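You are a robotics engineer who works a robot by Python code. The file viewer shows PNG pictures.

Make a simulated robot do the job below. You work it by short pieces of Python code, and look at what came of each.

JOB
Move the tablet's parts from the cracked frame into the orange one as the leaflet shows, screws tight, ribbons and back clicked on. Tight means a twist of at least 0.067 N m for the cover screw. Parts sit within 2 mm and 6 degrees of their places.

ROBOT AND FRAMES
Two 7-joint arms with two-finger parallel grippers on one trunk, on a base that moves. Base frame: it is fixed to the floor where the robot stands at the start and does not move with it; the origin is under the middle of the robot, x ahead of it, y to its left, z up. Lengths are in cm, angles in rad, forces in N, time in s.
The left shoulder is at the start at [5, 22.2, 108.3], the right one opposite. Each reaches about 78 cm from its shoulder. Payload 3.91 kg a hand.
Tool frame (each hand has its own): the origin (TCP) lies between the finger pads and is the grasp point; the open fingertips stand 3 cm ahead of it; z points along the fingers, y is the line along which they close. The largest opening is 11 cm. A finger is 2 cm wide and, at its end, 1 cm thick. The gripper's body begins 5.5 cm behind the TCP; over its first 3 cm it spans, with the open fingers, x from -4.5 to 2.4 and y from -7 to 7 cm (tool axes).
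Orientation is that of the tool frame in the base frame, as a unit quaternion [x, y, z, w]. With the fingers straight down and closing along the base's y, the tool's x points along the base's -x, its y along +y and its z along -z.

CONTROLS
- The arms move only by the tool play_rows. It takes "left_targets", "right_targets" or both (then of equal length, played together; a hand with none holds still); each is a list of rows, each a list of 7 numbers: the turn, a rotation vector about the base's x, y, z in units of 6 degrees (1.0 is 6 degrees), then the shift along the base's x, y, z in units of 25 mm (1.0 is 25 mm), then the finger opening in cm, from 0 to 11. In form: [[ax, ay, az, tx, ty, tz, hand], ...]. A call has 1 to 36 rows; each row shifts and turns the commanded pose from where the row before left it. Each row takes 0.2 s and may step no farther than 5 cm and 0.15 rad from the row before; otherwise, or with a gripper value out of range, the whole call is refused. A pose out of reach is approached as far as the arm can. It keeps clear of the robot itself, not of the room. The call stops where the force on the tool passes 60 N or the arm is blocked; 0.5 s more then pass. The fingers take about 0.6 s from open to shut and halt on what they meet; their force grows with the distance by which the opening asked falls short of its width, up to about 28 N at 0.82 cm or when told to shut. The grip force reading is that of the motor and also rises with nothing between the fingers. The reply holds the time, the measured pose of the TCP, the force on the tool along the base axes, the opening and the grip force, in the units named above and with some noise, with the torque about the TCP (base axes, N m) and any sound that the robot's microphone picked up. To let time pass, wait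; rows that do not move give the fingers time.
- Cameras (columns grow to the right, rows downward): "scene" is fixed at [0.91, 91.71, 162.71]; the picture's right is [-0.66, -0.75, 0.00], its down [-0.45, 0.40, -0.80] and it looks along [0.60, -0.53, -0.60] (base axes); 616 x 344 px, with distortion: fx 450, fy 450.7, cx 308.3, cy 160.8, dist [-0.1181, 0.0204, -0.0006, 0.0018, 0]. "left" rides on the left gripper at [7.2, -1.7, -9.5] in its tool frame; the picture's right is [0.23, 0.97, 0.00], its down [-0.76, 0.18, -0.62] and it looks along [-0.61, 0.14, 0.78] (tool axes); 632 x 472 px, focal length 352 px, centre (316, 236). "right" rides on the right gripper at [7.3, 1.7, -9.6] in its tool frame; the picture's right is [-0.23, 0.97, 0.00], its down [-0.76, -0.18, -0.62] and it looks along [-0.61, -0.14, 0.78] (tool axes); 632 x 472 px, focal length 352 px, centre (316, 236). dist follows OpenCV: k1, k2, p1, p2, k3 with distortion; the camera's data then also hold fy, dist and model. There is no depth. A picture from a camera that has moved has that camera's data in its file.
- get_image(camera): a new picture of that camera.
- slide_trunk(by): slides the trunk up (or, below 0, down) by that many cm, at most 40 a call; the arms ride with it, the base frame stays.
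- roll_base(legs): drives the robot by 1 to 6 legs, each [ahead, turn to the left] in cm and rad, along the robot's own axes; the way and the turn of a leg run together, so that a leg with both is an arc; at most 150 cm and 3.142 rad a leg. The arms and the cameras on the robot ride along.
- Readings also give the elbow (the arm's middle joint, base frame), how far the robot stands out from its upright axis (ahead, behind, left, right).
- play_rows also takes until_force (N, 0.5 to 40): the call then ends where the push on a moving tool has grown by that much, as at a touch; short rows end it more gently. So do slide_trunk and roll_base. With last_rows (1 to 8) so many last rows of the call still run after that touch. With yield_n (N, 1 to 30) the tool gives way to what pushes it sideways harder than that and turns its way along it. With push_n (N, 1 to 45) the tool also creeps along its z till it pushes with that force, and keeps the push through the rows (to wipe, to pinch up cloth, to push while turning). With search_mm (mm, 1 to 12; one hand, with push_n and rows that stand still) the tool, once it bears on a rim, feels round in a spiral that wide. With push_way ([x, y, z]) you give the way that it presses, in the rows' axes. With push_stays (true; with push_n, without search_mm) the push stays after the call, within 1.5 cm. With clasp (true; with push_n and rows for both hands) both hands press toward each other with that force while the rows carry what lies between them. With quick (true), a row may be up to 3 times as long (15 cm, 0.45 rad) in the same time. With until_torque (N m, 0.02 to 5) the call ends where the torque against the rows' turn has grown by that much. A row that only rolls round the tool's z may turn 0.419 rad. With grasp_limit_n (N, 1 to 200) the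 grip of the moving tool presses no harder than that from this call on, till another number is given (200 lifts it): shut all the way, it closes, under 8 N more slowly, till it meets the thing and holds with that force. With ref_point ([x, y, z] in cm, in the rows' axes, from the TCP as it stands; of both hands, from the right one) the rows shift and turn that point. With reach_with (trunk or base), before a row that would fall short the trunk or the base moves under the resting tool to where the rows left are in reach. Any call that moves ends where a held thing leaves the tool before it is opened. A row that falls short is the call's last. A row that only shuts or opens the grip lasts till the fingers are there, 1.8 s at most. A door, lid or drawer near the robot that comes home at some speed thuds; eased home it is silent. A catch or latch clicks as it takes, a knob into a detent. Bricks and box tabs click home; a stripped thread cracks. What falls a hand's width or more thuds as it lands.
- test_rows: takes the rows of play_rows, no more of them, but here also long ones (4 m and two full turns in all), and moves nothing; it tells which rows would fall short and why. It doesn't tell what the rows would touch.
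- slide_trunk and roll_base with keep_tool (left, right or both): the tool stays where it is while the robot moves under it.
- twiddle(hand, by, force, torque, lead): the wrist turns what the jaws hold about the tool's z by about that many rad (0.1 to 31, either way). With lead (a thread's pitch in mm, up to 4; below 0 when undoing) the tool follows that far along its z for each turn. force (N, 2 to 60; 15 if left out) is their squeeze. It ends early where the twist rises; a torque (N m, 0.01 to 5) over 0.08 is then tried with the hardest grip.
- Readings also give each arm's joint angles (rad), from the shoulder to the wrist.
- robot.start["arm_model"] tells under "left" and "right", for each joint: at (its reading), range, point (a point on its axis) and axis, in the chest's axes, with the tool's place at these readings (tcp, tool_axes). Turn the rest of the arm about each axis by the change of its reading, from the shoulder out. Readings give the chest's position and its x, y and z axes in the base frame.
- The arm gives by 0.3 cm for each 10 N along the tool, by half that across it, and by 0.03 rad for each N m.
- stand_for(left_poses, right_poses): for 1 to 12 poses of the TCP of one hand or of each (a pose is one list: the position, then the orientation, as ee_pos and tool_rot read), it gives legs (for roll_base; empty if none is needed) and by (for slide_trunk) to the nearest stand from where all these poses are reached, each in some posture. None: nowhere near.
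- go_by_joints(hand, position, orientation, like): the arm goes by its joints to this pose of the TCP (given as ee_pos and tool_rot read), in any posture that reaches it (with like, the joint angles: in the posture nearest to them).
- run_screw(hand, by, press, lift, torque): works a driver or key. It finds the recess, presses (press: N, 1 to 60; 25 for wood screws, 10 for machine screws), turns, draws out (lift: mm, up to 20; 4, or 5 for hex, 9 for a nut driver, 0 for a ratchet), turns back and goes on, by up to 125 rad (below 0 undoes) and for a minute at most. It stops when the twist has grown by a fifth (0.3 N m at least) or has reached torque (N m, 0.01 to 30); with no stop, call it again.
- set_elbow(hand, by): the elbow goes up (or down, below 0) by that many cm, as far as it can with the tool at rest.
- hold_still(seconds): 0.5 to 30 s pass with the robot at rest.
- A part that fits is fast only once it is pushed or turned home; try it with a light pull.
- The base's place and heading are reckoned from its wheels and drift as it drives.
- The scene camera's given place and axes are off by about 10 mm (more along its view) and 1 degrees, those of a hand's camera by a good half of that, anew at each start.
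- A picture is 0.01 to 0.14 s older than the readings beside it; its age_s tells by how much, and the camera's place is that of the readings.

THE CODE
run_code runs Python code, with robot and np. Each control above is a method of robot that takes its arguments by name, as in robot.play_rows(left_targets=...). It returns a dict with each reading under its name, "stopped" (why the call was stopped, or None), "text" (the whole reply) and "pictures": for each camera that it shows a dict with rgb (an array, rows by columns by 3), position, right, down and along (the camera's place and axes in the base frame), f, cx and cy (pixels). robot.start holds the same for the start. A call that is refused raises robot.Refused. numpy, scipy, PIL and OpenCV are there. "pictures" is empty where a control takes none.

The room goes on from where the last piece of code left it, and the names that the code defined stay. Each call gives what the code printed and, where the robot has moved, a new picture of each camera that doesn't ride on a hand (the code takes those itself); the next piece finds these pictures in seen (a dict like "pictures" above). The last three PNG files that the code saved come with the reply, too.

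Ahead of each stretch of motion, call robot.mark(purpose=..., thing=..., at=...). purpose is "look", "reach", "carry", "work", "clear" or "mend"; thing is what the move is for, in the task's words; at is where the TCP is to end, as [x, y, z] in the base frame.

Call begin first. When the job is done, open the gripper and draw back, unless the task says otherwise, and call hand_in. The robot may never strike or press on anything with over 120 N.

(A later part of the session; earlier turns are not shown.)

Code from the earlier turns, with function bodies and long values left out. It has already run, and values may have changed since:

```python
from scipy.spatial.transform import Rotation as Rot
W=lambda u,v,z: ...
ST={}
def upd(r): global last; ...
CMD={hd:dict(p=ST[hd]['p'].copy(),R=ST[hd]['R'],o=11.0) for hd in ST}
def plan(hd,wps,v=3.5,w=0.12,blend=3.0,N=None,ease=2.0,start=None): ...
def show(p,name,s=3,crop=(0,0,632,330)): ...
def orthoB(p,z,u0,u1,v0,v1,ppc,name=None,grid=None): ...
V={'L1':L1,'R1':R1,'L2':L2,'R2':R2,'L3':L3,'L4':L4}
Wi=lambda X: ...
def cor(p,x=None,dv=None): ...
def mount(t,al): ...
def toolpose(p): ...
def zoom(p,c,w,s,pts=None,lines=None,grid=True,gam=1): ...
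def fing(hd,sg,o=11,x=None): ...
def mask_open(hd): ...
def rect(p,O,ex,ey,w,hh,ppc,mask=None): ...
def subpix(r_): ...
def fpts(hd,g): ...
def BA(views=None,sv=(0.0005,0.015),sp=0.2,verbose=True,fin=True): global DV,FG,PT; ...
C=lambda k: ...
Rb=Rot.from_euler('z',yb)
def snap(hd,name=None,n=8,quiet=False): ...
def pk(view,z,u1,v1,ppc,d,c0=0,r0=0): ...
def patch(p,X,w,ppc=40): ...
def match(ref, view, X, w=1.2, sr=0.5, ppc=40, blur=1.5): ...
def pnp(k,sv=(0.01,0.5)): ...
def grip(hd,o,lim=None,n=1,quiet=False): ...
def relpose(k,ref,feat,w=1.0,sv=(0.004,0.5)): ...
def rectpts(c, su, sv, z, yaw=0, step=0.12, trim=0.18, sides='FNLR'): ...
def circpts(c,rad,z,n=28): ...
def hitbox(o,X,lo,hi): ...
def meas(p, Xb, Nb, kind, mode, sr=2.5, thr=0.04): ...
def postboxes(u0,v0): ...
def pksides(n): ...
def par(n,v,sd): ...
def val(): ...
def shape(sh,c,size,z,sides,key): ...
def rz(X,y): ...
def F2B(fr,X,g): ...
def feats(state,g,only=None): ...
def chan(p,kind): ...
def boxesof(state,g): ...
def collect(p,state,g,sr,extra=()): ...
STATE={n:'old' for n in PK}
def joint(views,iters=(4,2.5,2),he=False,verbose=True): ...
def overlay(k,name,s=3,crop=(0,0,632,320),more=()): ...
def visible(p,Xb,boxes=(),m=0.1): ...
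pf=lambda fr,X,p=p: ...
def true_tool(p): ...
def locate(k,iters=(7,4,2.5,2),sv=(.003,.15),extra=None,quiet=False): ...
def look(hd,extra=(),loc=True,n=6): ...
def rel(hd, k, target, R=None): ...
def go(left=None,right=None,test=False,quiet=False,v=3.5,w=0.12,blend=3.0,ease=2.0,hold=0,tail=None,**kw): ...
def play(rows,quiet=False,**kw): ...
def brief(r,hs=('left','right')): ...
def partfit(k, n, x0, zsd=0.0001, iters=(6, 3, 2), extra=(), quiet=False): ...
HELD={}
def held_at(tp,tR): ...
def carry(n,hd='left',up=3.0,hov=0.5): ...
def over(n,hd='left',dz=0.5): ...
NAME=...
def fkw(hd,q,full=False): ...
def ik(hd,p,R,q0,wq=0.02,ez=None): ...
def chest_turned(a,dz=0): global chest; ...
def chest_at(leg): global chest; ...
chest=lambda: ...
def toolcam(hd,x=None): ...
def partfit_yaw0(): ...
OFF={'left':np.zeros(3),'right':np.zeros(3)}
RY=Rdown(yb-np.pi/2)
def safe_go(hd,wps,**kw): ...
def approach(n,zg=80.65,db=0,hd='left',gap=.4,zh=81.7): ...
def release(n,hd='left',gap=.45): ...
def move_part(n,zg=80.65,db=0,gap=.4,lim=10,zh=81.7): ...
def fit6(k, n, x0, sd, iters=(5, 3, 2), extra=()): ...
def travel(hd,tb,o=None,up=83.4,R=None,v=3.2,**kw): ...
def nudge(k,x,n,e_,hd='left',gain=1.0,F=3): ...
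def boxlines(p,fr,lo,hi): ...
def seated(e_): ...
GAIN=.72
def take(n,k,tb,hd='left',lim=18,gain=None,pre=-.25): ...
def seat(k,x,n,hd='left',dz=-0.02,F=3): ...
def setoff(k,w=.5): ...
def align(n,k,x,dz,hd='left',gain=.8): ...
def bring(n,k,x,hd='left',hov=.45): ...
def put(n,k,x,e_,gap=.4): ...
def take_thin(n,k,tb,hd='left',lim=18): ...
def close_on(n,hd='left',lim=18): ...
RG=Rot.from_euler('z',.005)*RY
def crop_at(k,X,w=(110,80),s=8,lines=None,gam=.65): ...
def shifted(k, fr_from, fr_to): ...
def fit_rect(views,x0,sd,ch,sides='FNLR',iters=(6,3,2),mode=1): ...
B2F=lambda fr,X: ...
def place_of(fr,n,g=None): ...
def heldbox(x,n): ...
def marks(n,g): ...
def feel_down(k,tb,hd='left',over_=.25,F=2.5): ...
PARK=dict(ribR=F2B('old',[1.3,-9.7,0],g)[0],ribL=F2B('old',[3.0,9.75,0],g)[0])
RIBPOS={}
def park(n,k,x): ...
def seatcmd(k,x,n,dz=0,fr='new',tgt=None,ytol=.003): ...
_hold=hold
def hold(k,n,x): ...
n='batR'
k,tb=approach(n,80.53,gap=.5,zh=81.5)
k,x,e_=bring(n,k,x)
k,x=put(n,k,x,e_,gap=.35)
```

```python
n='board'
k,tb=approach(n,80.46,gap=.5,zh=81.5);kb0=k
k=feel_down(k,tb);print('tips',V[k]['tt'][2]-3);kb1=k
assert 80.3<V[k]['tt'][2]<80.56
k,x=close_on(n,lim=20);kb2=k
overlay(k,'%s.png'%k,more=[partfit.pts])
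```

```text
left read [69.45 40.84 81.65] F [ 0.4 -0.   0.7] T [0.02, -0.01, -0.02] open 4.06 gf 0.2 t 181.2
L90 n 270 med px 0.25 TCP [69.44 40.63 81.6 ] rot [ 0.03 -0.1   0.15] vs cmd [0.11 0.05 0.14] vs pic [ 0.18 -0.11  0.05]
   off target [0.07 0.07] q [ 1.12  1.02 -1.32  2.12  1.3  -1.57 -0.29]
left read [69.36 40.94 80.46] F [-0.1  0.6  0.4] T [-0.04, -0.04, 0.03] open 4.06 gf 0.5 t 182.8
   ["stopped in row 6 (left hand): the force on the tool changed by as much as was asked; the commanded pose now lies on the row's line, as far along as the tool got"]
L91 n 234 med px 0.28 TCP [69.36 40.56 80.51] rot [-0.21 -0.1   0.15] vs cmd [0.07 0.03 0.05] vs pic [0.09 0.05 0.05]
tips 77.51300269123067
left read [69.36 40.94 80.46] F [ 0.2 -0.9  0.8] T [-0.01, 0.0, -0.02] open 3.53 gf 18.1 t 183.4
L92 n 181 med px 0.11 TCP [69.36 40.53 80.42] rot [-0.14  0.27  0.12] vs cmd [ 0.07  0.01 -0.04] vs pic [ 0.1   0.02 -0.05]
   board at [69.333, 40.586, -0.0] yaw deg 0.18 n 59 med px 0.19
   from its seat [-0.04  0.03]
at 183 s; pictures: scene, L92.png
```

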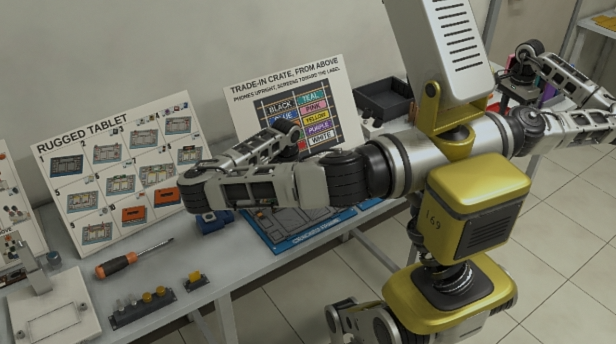

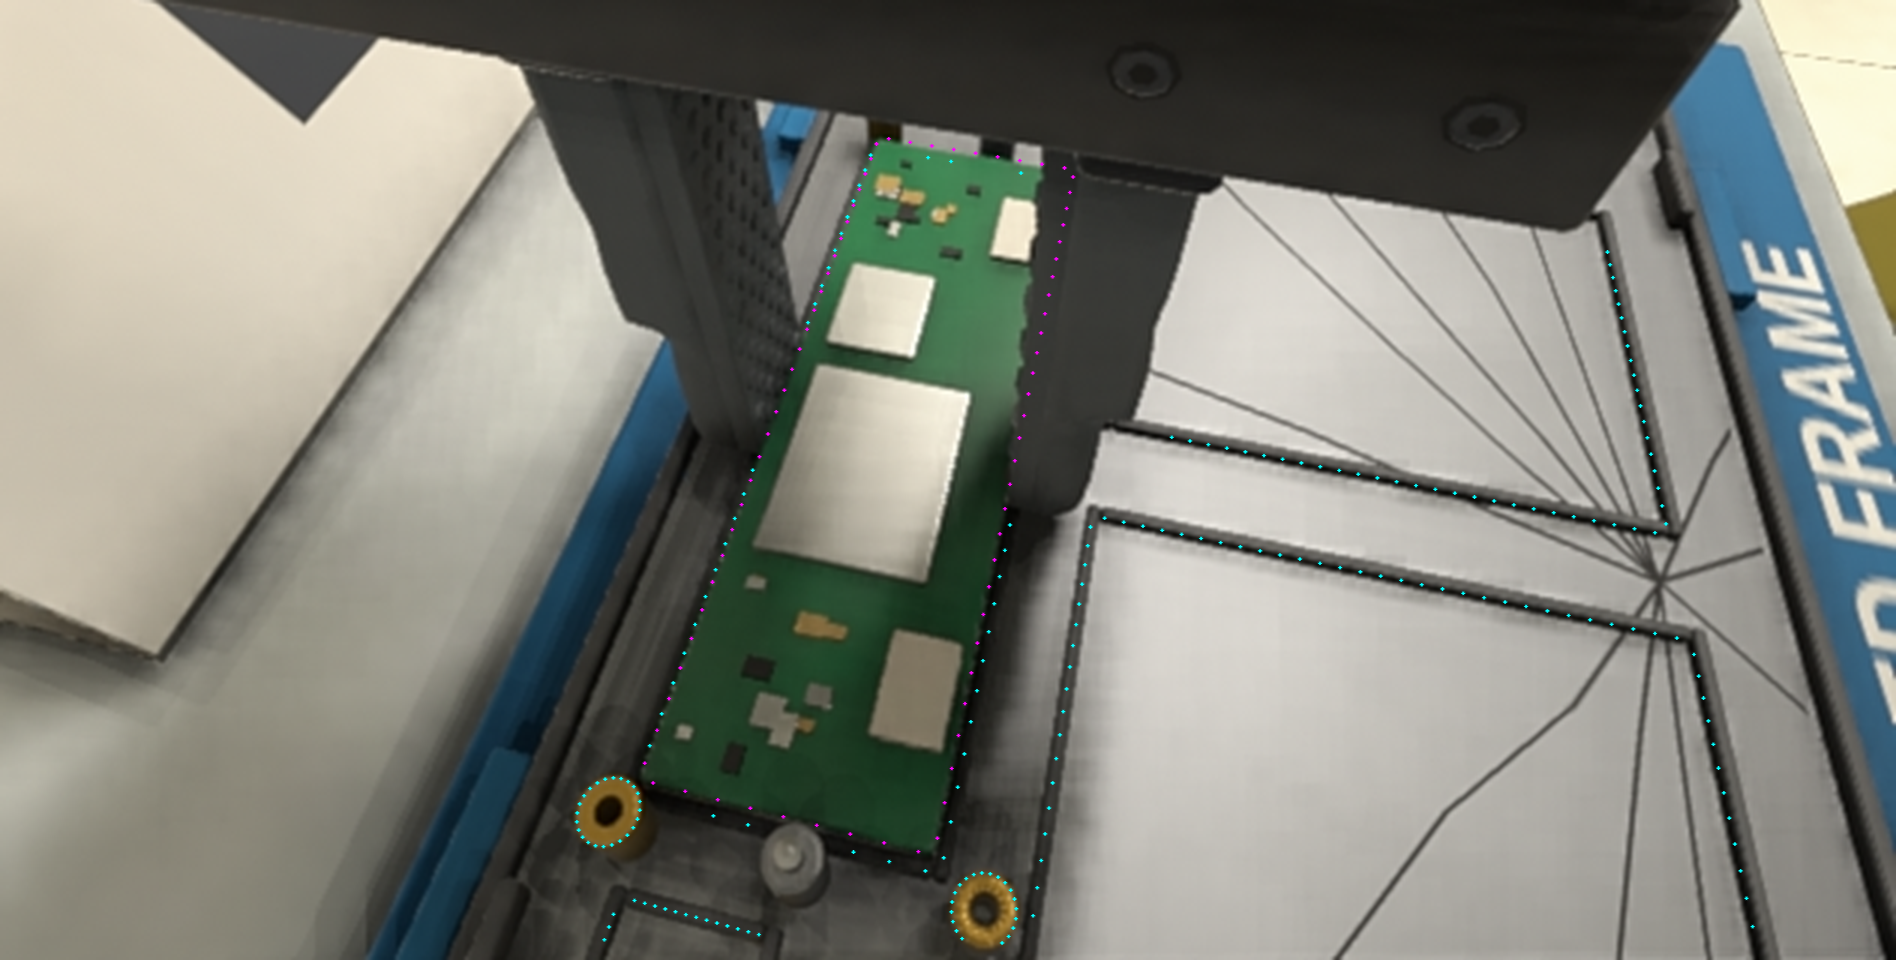

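```python
x=partfit(k,n,x,zsd=.3);x6=fit6(k,n,[x[0],x[1],0,0,0,0],np.array([1,1,.3,1,.3,.3]));print(Wi(V[k]['tt']))
V[k]['state']['board']='old';V[k]['extra']=();locate(k);x=partfit(k,n,np.r_[x[:2],0,x[3]]);partfit(k,n,x,zsd=.3);hold(k,n,x)
tbb=Wi(V[k]['tt'])+np.r_[place_of('new',n)[:2]-x[:2],0]
robot.mark(purpose='carry',thing=NAME[n],at=Rb.apply(tbb).tolist())
p0=CMD['left']['p'].copy();p1=Rb.apply(tbb)-OFF['left']
rows=np.vstack([[[0,0,0,0,0,dz/2.5,0] for dz in (.3,.5,.6,.6)],plan('left',[(p0+[0,0,3.3],None,None,1),(np.r_[p1[:2],p0[2]+3.3],None,None,1.5),(p1+[0,0,1.65],None,None)],3.0,.12,3,None,2.5,start=dict(CMD['left'],p=p0+[0,0,2.0]))[0]])
r=play({'left':rows});assert not r['stopped']
k,x,e_=over(n,'left',1.65);setoff(k);partfit(k,n,x,zsd=.3)
overlay(k,'%s.png'%k,more=[partfit.pts])
```

```text
board at [69.359, 40.57, -0.1] yaw deg 0.27 n 60 med px 0.11
   board [69.352, 40.579, -0.069] deg [0.32 0.3  0.22] med px 0.1
[69.36 40.53 80.42]
L92 n 220 med px 0.23 TCP [69.35 40.55 80.5 ] rot [-0.23 -0.06  0.13] vs cmd [0.07 0.03 0.04] vs pic [0.09 0.04 0.03]
   board at [69.364, 40.589, -0.0] yaw deg 0.29 n 60 med px 0.1
   board at [69.367, 40.587, -0.01] yaw deg 0.3 n 60 med px 0.11
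left read [69.43 12.69 82.12] F [ 0.1 -0.6 -0.2] T [0.0, -0.04, 0.03] open 3.53 gf 18.4 t 187.2
L93 n 178 med px 0.12 TCP [69.41 12.47 82.15] rot [-0.37  0.15  0.05] vs cmd [ 0.02 -0.04  0.03] vs pic [ 0.08  0.02 -0.06]
   board at [69.4, 12.501, 1.656] yaw deg 0.26 n 60 med px 0.11
   slip in hand [-0.01  0.  ] to go [0.082, 0.059, -1.656] yaw deg -0.05
   board at [69.395, 12.505, 1.677] yaw deg 0.24 n 59 med px 0.09
at 187 s; pictures: scene, L93.png
```

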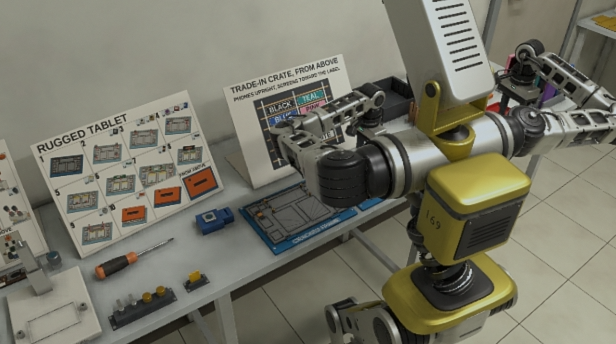

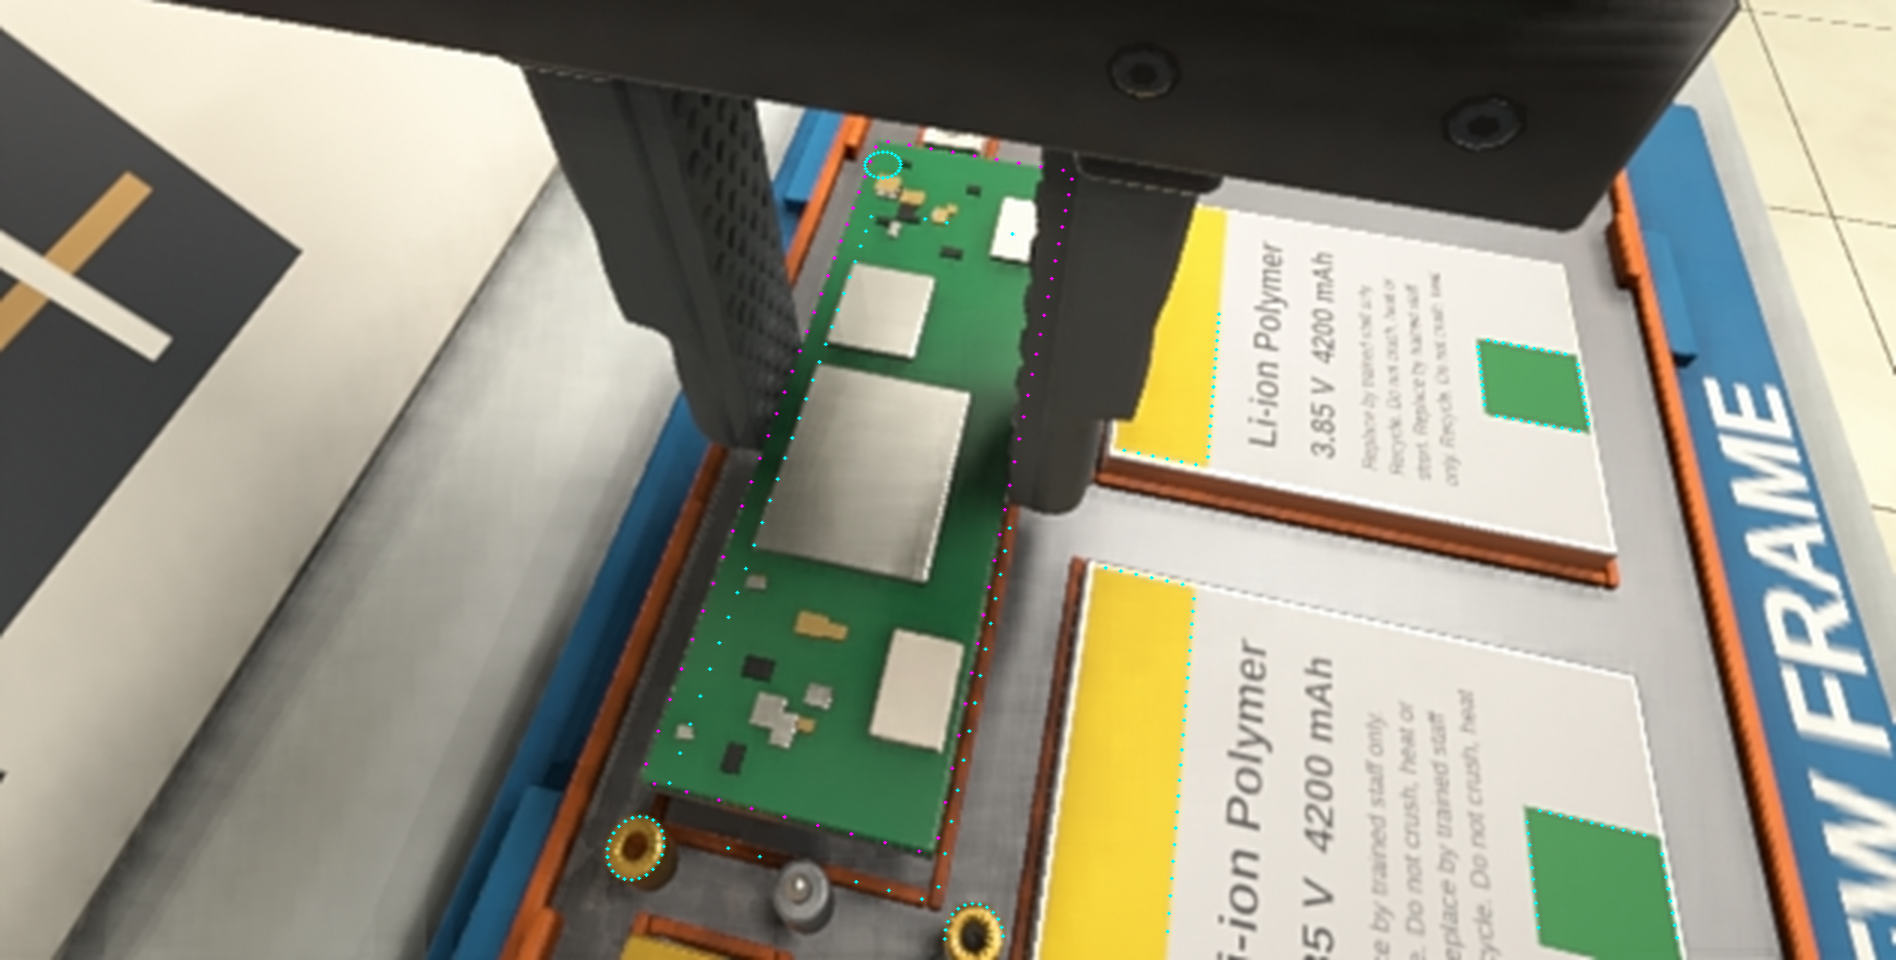

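```python
c,Rc=seatcmd(k,x,n,.3);c[:2]=CMD['left']['p'][:2]+.85*(c[:2]-CMD['left']['p'][:2])
r=go(left=[(c+[0,0,1.05],Rc,None,.01),(c,Rc,None)],v=.3,ease=0,until_force=2.5)
k,x,e_=over(n,'left',.3)
assert not r['stopped']
k,x=put(n,k,x,e_,gap=.3)
fit6(k,n,[x[0],x[1],0,0,0,0],np.array([1,1,.3,1,.3,.3]));
```

```text
left read [69.46 12.83 81.55] F [0.1 0.  1.5] T [-0.01, -0.03, -0.02] open 0.83 gf 0.0 t 188.4
   ['stopped in row 4 (left hand): the held thing left the tool; the commanded pose is now the measured one']
L94 n 210 med px 0.12 TCP [69.5  12.58 81.57] rot [-0.44  0.16  0.06] vs cmd [0.03 0.02 0.02] vs pic [ 0.01 -0.22 -0.04]
   board at [69.438, 12.74, 1.072] yaw deg 0.21 n 26 med px 0.08
   slip in hand [-0.06  0.13] to go [0.044, -0.18, -1.072] yaw deg -0.0
Traceback (most recent call last):
  File "code83", line 5, in <module>
    assert not r['stopped']
           ^^^^^^^^^^^^^^^^
AssertionError
at 189 s; pictures: scene
```

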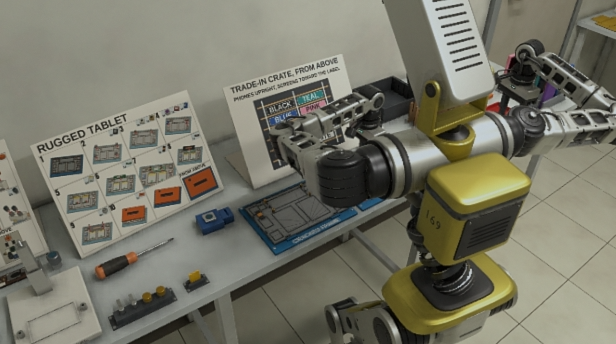

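```python
k=look('left');show(V[k],'b1.png')
x6=fit6(k,n,[69.48,12.56,0,0,0,0],np.array([1,1,.3,1,.3,.3]),iters=(8,5,3,2));print(place_of('new','board'))
overlay(k,'%s.png'%k,more=[partfit.pts]);print(last['text'])
```

```text
L95 n 223 med px 0.14 TCP [69.5  12.58 81.56] rot [-0.45  0.2   0.05] vs cmd [0.04 0.02 0.01] vs pic [ 0.01 -0.22 -0.05]
   board [69.474, 12.583, 0.016] deg [0.18 0.12 0.21] med px 0.07
[69.48 12.56  0.  ]
clock: 188.4
left_ee_pos: [70.53, 3.75, 81.55]
left_tool_rot: [0.751, 0.661, -0.002, 0.002]
left_wrist_force: [0.1, 0.0, 1.5]
left_torque: [-0.01, -0.03, -0.02]
left_opening: 0.83
left_grasp_force: 0.0
left_joint angles: [1.234, 0.065, -1.405, 1.44, 1.218, -1.656, -0.035]
left_elbow: [71.47, 32.41, 98.63]
right_ee_pos: [43.41, -28.49, 95.92]
right_tool_rot: [0.819, 0.573, -0.001, 0.0]
right_wrist_force: [0.1, -0.6, -1.8]
right_torque: [-0.01, 0.0, 0.04]
right_opening: 5.44
right_grasp_force: 12.2
right_joint angles: [1.887, 1.813, -1.585, 2.126, -1.48, 1.862, -1.229]
right_elbow: [16.22, -26.0, 106.68]
left joints allow a turn about the tool's z of: [2.967, -3.316]
trunk travel left (down, up): [-32.4, 15.9]
robot x, y, heading: [33.04, 22.5, -0.332]
stands out: [47.9, 29.3, 29.3, 57.2]
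chest position: [32.71, 22.55, 108.14]
chest axes: [[0.9456, -0.3253, 0.0], [0.3253, 0.9456, 0.0], [0.0, 0.0, 1.0]]
stopped in row 4 (left hand): the held thing left the tool; the commanded pose is now the measured one
at 189 s; pictures: b1.png, L95.png
```

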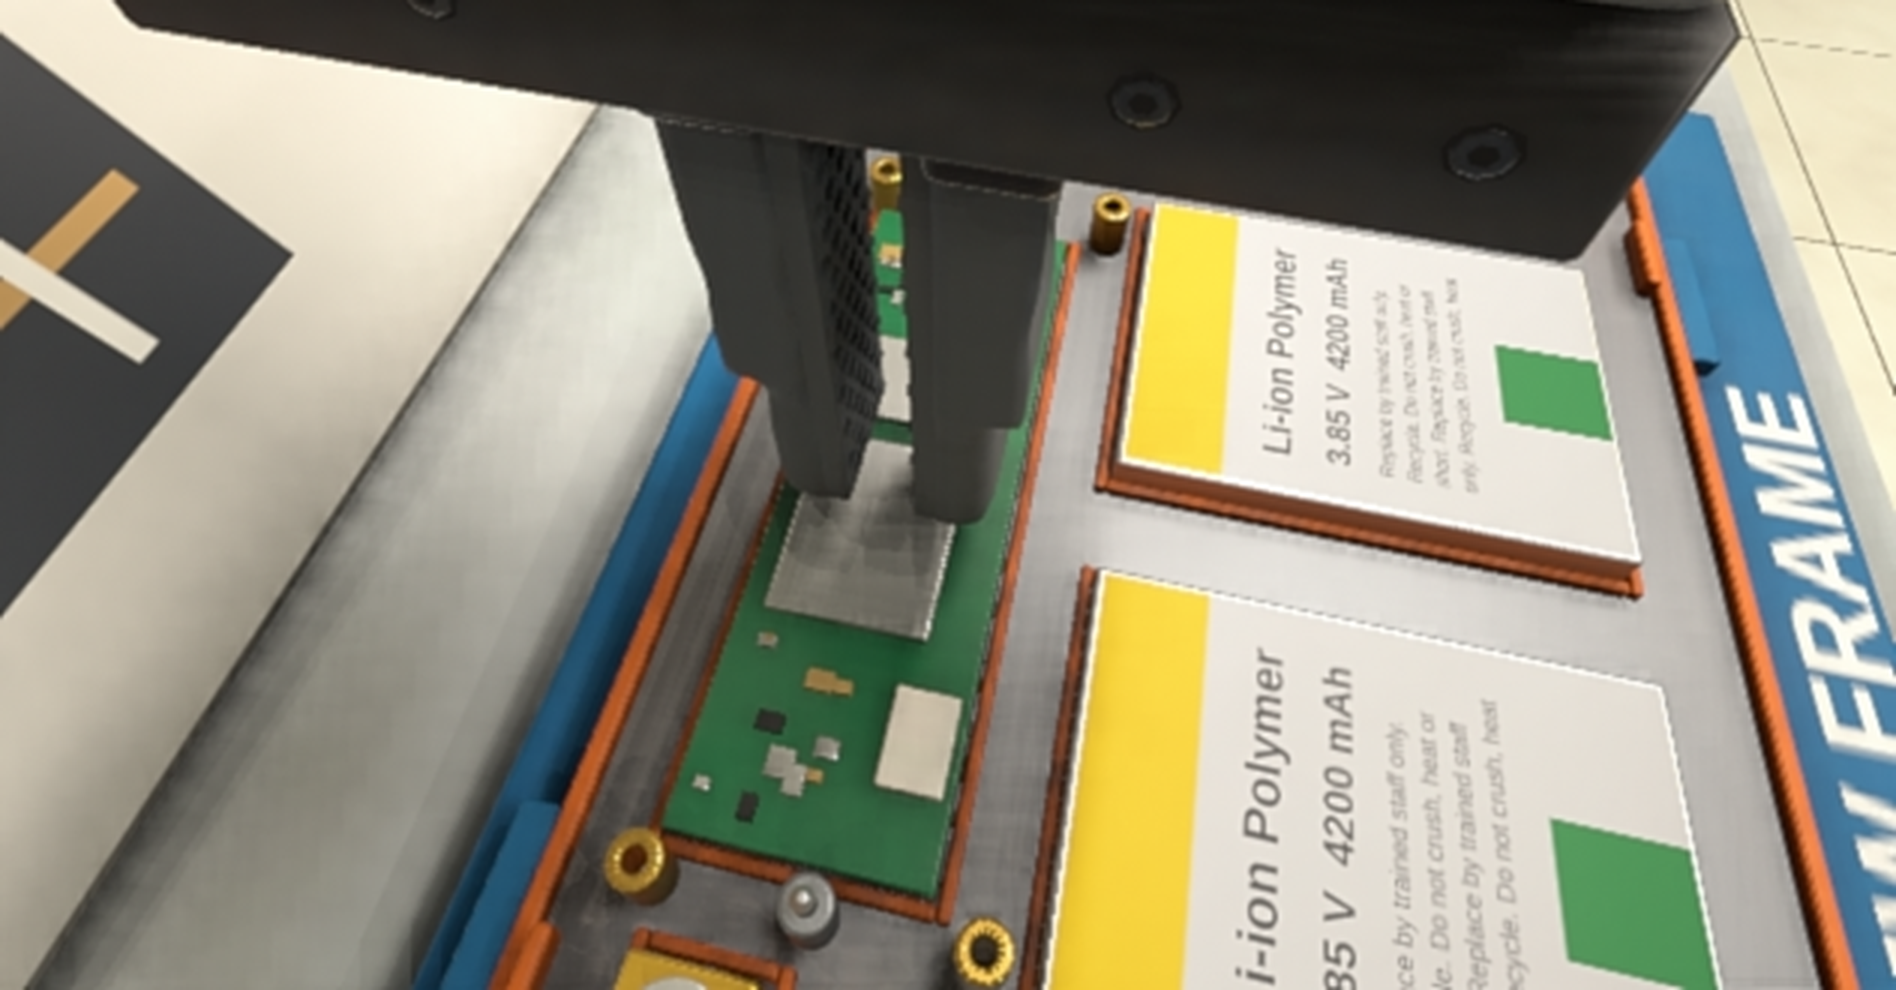

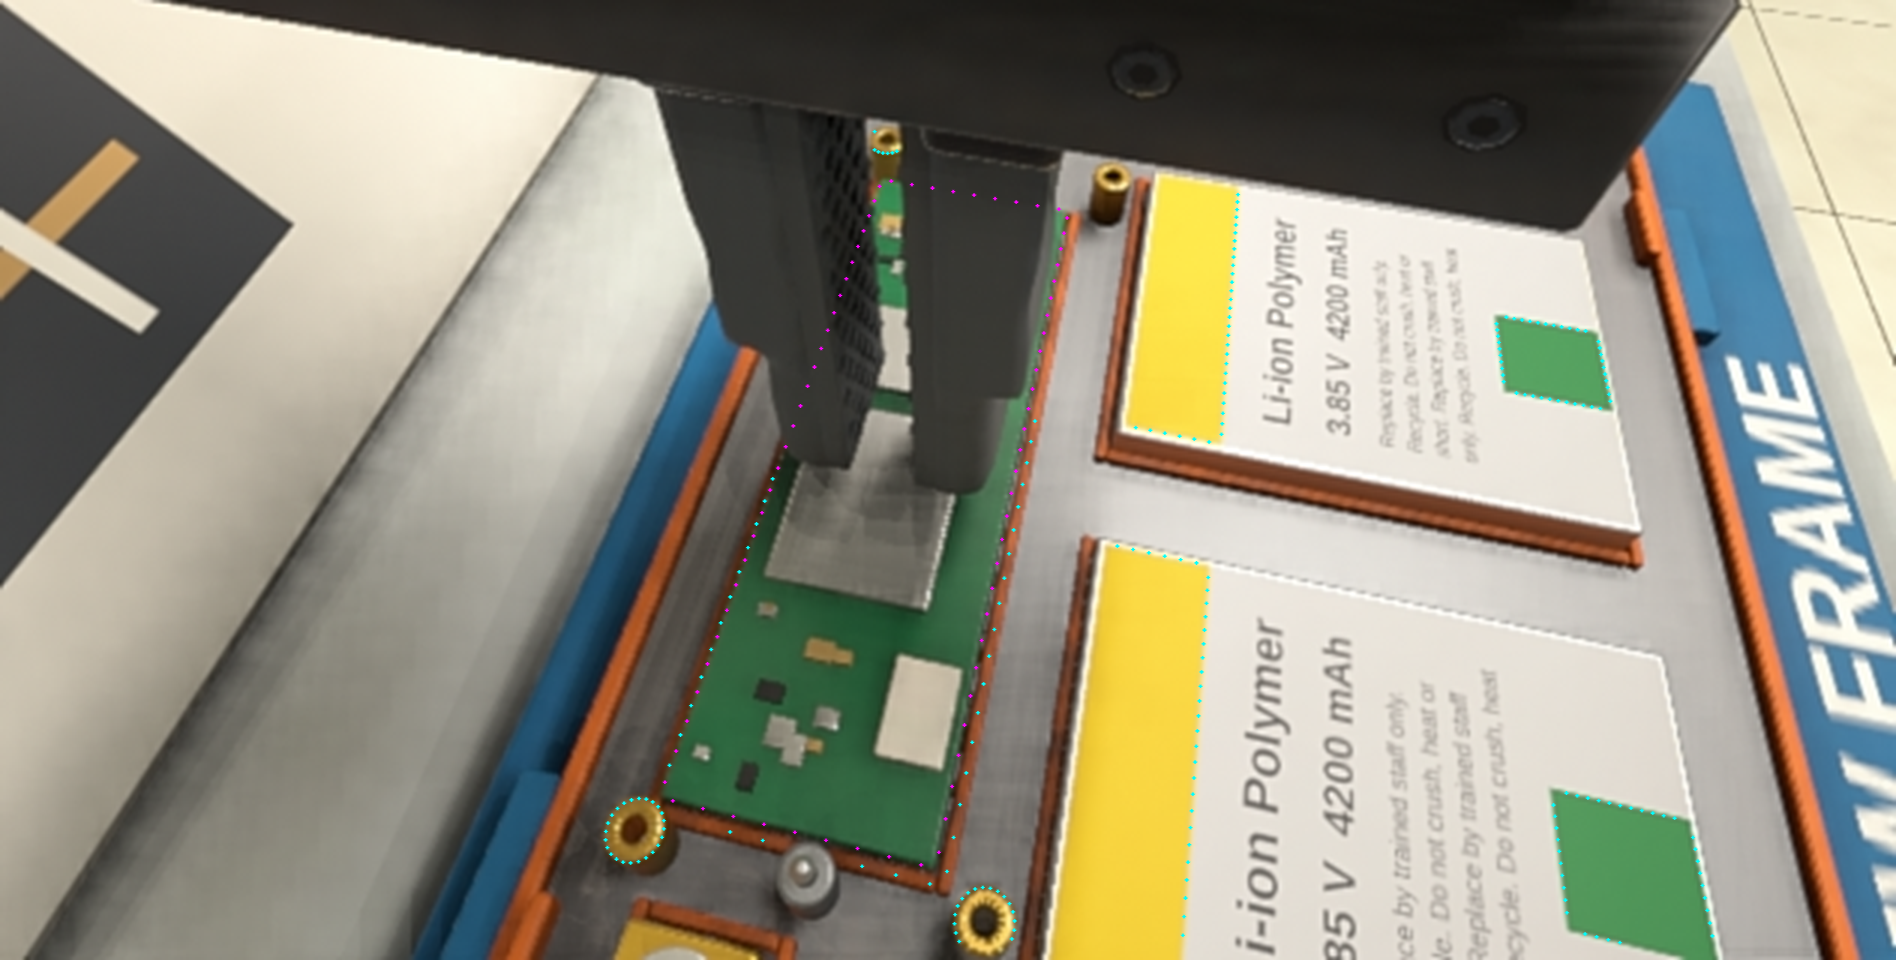

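```python
STATE['board']='new';t=place_of('new','board');STATE['board_off']=(x6[0]-t[0],x6[1]-t[1],0.)
CMD['left'].update(p=ST['left']['p'].copy(),o=0.83);OFF['left']=V[k]['tt']-CMD['left']['p']
def get_ribbon(n):
    xr=RIBPOS[n];tb=np.r_[xr[:2],80.45]
    robot.mark(purpose='reach',thing='ribbon',at=Rb.apply(tb).tolist())
    travel('left',np.r_[tb[:2],81.3],3.95,up=83)
    k=look('left',extra=heldbox(xr,n));setoff(k);xr=partfit(k,n,xr);tb=np.r_[xr[:2],80.45]
    c,Rc=rel('left',k,tb,RG);c[:2]=CMD['left']['p'][:2]+GAIN*(c[:2]-CMD['left']['p'][:2])
    if np.degrees((Rc*CMD['left']['R'].inv()).magnitude())<.55: Rc=CMD['left']['R']
    r=go(left=[(np.r_[c[:2],CMD['left']['p'][2]-.25],Rc,None,.01),(c,Rc,None)],v=.3,ease=0,until_force=3,quiet=True)
    grip('left',2.85,200);STATE[n]='hand'
    k=look('left',extra=heldbox(xr,n));setoff(k);x=partfit(k,n,xr);hold(k,n,x);HELD['yaw']=0.;print('tips',V[k]['tt'][2]-3);return k,x
def bring_rib(n,k,x):
    tb=Wi(V[k]['tt'])+np.r_[place_of('new',n)[:2]-x[:2],-x[2]]
    robot.mark(purpose='carry',thing='ribbon',at=Rb.apply(tb).tolist())
    travel('left',tb+[0,0,.4],up=82.6);k,x,e_=over(n,'left',.4);setoff(k);return k,x,e_
n='ribR';k,x=get_ribbon(n);k,x,e_=bring_rib(n,k,x)
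overlay(k,'%s.png'%k,s=4,crop=(180,60,480,230),more=[partfit.pts])
```

```text
left read [65.75 31.03 81.15] F [ 0.5  0.3 -0.1] T [0.0, -0.01, -0.03] open 3.95 gf 0.1 t 191.3
L96 n 378 med px 0.19 TCP [65.82 30.84 81.27] rot [-0.03 -0.24  0.17] vs cmd [-0.07 -0.29 -0.02] vs pic [ 0.02 -0.11 -0.02]
   ribR at [65.933, 30.878, -0.57] yaw deg 0.49 n 26 med px 0.07
left read [66.04 31.21 80.39] F [ 0.2  0.3 -0.2] T [-0.05, 0.01, -0.01] open 3.3 gf 14.5 t 192.9
L97 n 376 med px 0.22 TCP [65.99 30.89 80.45] rot [ 0.01 -0.19  0.18] vs cmd [ 0.02 -0.27 -0.02] vs pic [ 0.01 -0.05 -0.02]
   ribR at [66.032, 30.855, -0.57] yaw deg 0.22 n 26 med px 0.15
tips 77.44769893492627
left read [67.16  9.11 81.26] F [-0.2  0.1  0.2] T [0.01, 0.02, 0.04] open 3.3 gf 13.3 t 195.5
L98 n 208 med px 0.14 TCP [67.13  8.79 81.4 ] rot [-0.28 -0.25  0.2 ] vs cmd [ 0.13 -0.26 -0.03] vs pic [ 0.1  -0.1   0.01]
   ribR at [67.171, 8.728, 0.382] yaw deg 0.12 n 24 med px 0.19
   slip in hand [-0.   -0.01] to go [-0.126, 0.022, -0.382] yaw deg 0.09
at 195 s; pictures: scene, L98.png
```

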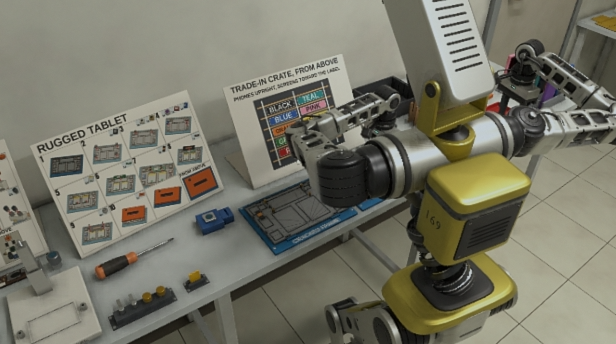

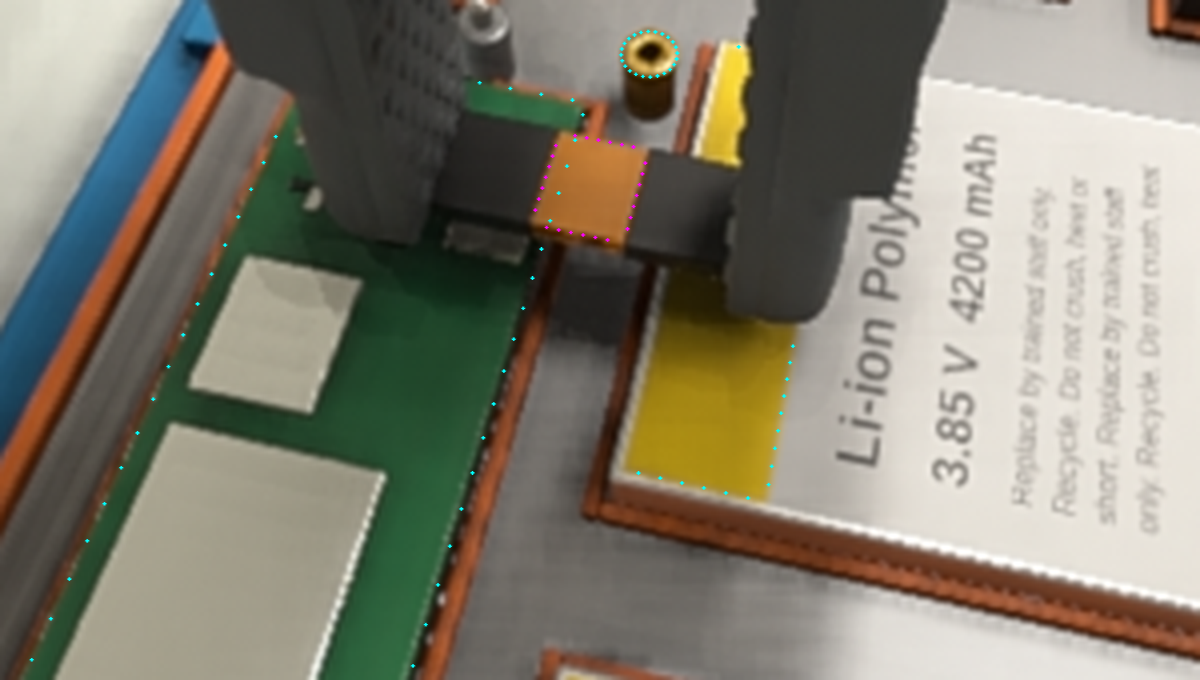

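```python
k,x,e_=align(n,k,x,.12,gain=.85)
robot.mark(purpose='work',thing='ribbon',at=(CMD['left']['p']-[0,0,.15]).tolist())
d=W(e_[0],e_[1],0)*.9 if np.abs(e_[:2]).max()>.035 else np.zeros(3)
o=CMD['left']['o']
r=play({'left':[[0,0,0,d[0]/2.5,d[1]/2.5,-.03/2.5,o]]+[[0,0,0,0,0,-.07/2.5,o]]*8},until_force=10)
k,x,e_=over(n,'left',0)
```

```text
L99 n 197 med px 0.14 TCP [66.97  8.88 81.21] rot [-0.42 -0.33  0.17] vs cmd [ 0.07 -0.19  0.04] vs pic [-0.02 -0.03  0.01]
   ribR at [67.012, 8.818, 0.189] yaw deg 0.07 n 24 med px 0.15
   slip in hand [-0. -0.] to go [0.034, -0.067, -0.189] yaw deg 0.14
left read [67.05  8.84 80.85] F [ 0.6 -0.1  4.8] T [0.05, 0.11, -0.01] open 3.3 gf 14.3 t 198.3
   ['heard: snap']
L100 n 187 med px 0.12 TCP [67.03  8.74 80.89] rot [-0.38 -0.17  0.21] vs cmd [ 0.1  -0.27  0.31] vs pic [-0.04 -0.06  0.06]
   ribR at [67.071, 8.695, -0.131] yaw deg 0.3 n 26 med px 0.21
   slip in hand [0.   0.01] to go [-0.026, 0.056, 0.131] yaw deg -0.09
at 198 s; pictures: scene
```

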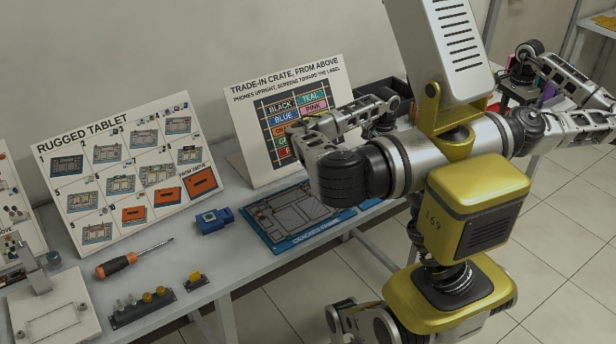

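```python
import inspect
robot.mark(purpose='clear',thing='ribbon',at=(CMD['left']['p']+[0,0,3]).tolist())
play({'left':[[0,0,0,0,0,.22/2.5,3.9]]})
STATE['ribR']='new'
k=look('left');t=place_of('new','ribR');x=partfit(k,'ribR',np.r_[t[:2],0,val()['newY']]);print('PLACED off by',(x[:2]-t[:2]).round(3),x[2],np.degrees(x[3]-val()['newY']).round(2))
print(V[k]['tt']-V[k]['cmd'][0],OFF)
overlay(k,'c100a.png',2)
```

```text
left read [66.91  8.81 80.84] F [ 0.6 -0.3 -0.1] T [0.03, 0.0, -0.02] open 3.91 gf 0.2 t 199.1
L101 n 212 med px 0.12 TCP [66.97  8.64 80.9 ] rot [-0.11 -0.03  0.16] vs cmd [ 0.05 -0.36  0.1 ] vs pic [ 0.04 -0.09 -0.04]
   ribR at [67.065, 8.746, -0.0] yaw deg -0.1 n 26 med px 0.05
PLACED off by [ 0.02 -0.01] -5.740444588567067e-08 -0.32
[-0.   -0.37  0.1 ] {'left': array([ 0.03, -0.27, -0.02]), 'right': array([0., 0., 0.])}
at 199 s; pictures: scene, c100a.png
```

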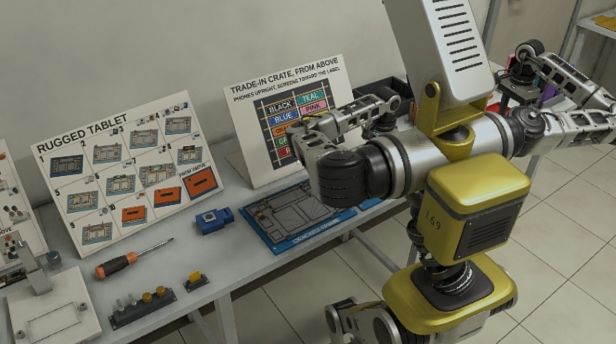

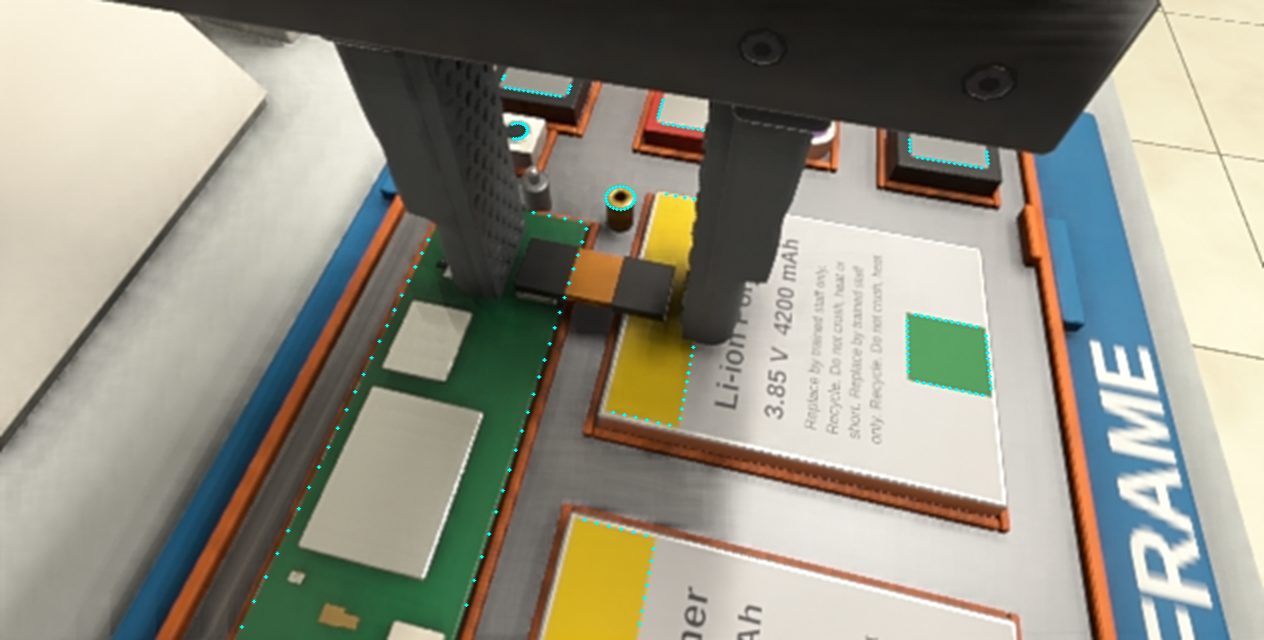

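```python
from PIL import Image
Image.fromarray(V[k]['rgb'][190:300,220:380].astype(np.uint8)).resize((1280,880),Image.BICUBIC).save('c101a.png')
print(V[k]['rgb'].shape)
```

```text
(472, 632, 3)
at 199 s; pictures: c101a.png
```

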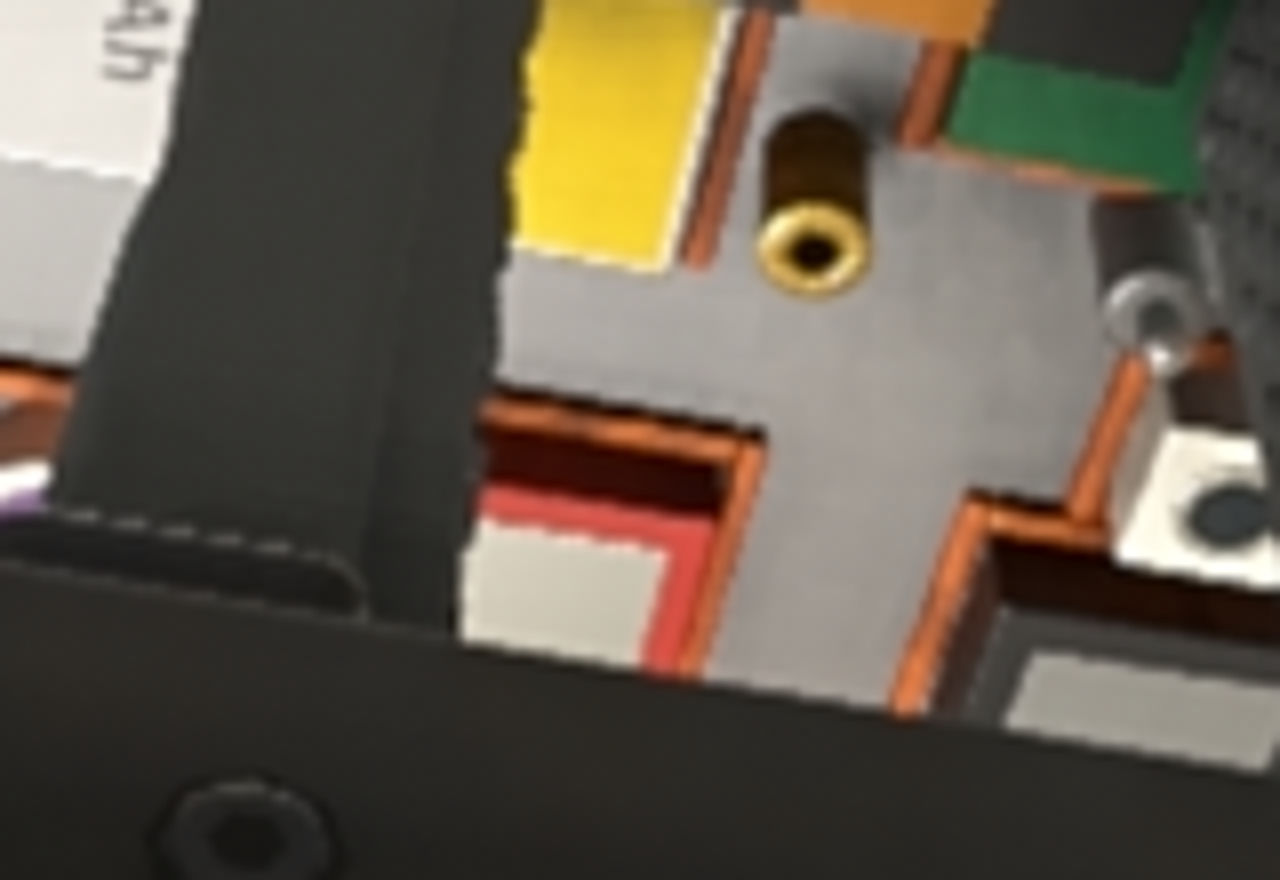

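```python
setoff(k)
print(RIBPOS['ribL'],OFF)
n='ribL';k,x=get_ribbon(n)
overlay(k,'c102a.png',2,more=[partfit.pts])
```

```text
[67.5  50.26 -0.57  0.01] {'left': array([ 0.01, -0.32,  0.04]), 'right': array([0., 0., 0.])}
left read [67.57 50.61 81.31] F [ 0.7 -0.4  0.6] T [-0.01, 0.0, -0.01] open 3.91 gf 0.1 t 203.0
L102 n 330 med px 0.17 TCP [67.56 50.38 81.31] rot [0.13 0.09 0.12] vs cmd [ 0.11 -0.2   0.05] vs pic [ 0.2  -0.07 -0.02]
   ribL at [67.499, 50.268, -0.57] yaw deg 0.23 n 26 med px 0.06
left read [67.45 50.58 80.42] F [ 0.2 -0.2  0.2] T [0.0, -0.02, 0.04] open 3.34 gf 14.0 t 204.6
L103 n 300 med px 0.19 TCP [67.55 50.26 80.47] rot [0.25 0.05 0.17] vs cmd [ 0.15 -0.24  0.08] vs pic [ 0.04 -0.09 -0.16]
   ribL at [67.578, 50.235, -0.57] yaw deg 0.08 n 26 med px 0.12
tips 77.47199152745381
at 205 s; pictures: scene, c102a.png
```

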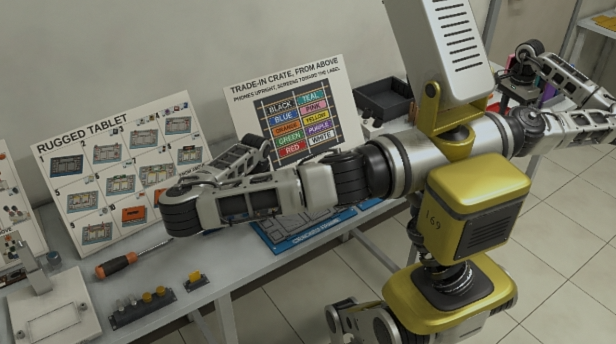

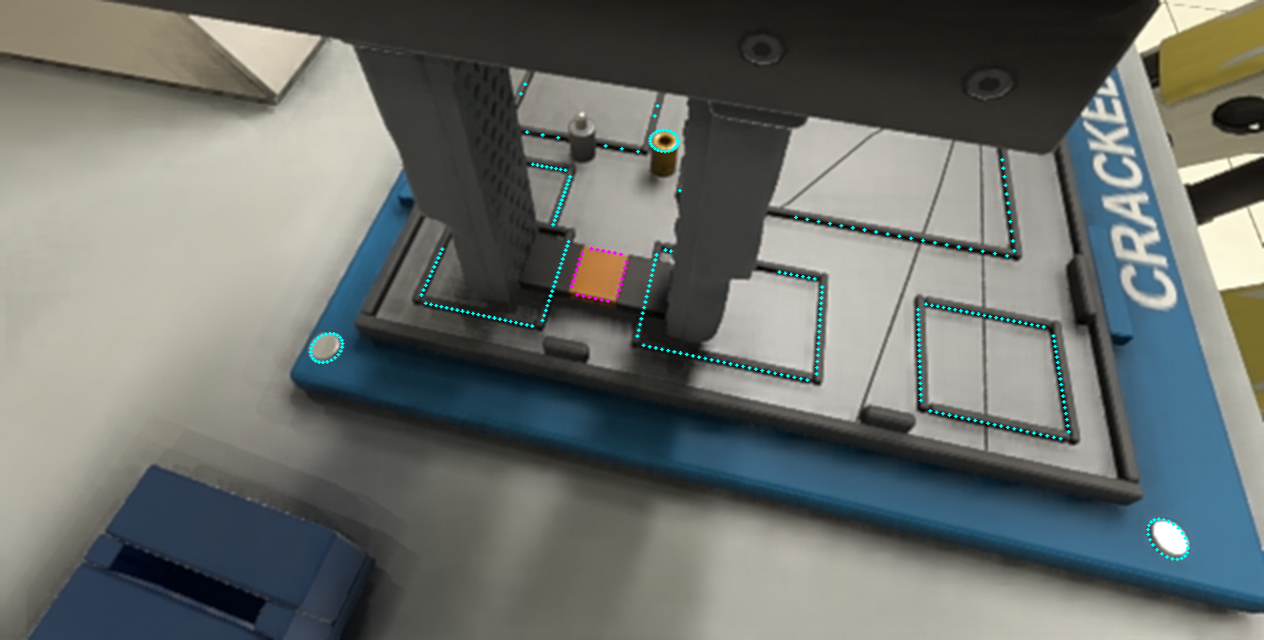

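```python
k,x,e_=bring_rib(n,k,x)
overlay(k,'c103a.png',2,more=[partfit.pts])
```

```text
left read [67.07 16.5  81.29] F [ 0.4  0.6 -0.5] T [0.0, -0.01, -0.03] open 3.34 gf 14.1 t 208.0
L104 n 206 med px 0.18 TCP [66.89 16.37 81.4 ] rot [-0.65  0.08  0.12] vs cmd [ 0.02 -0.25  0.02] vs pic [ 0.01 -0.11 -0.13]
   ribL at [66.913, 16.311, 0.363] yaw deg -0.06 n 26 med px 0.19
   slip in hand [-0.    0.01] to go [0.105, 0.04, -0.363] yaw deg 0.27
at 208 s; pictures: scene, c103a.png
```

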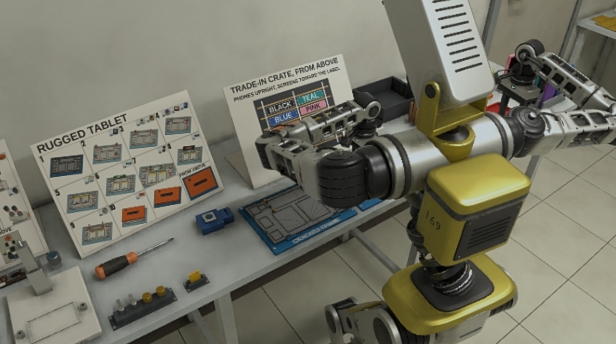

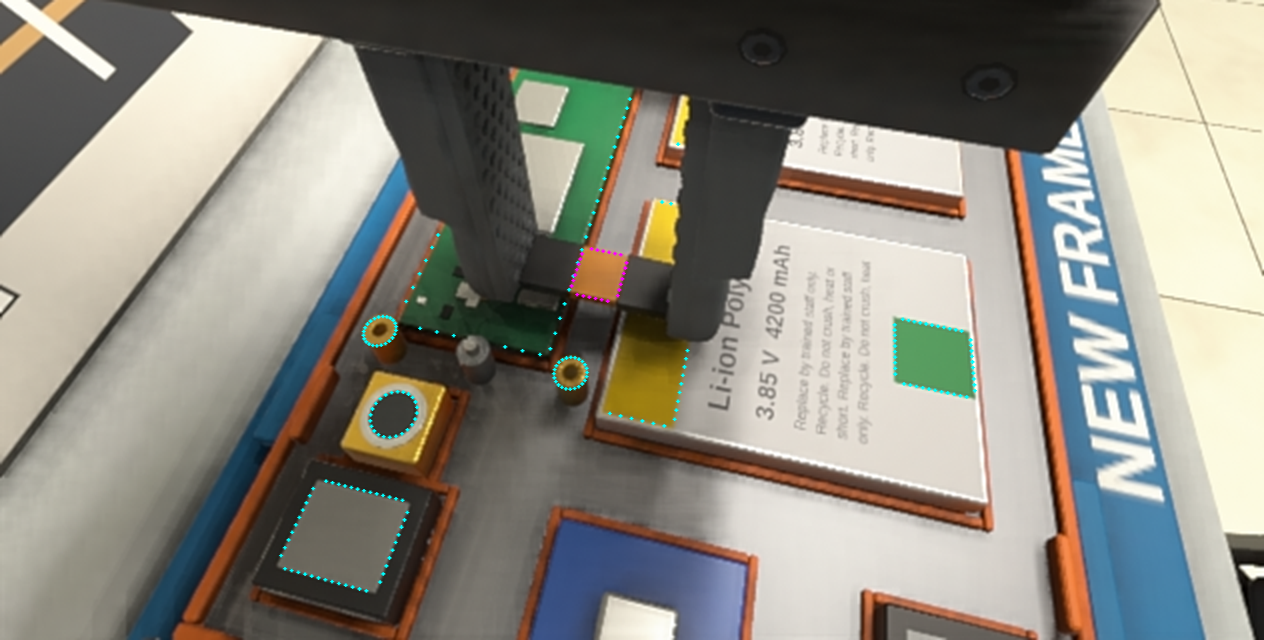

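```python
k,x,e_=align(n,k,x,.14,gain=.85)
print(V[k]['tt'])
```

```text
L105 n 205 med px 0.18 TCP [67.02 16.34 81.29] rot [-0.02  0.25  0.05] vs cmd [ 0.06 -0.27  0.13] vs pic [-0.11 -0.03 -0.03]
   ribL at [67.039, 16.309, 0.248] yaw deg -0.62 n 26 med px 0.14
   slip in hand [0. 0.] to go [-0.021, 0.042, -0.248] yaw deg 0.83
[68.57  7.55 81.29]
at 209 s; pictures: scene
```

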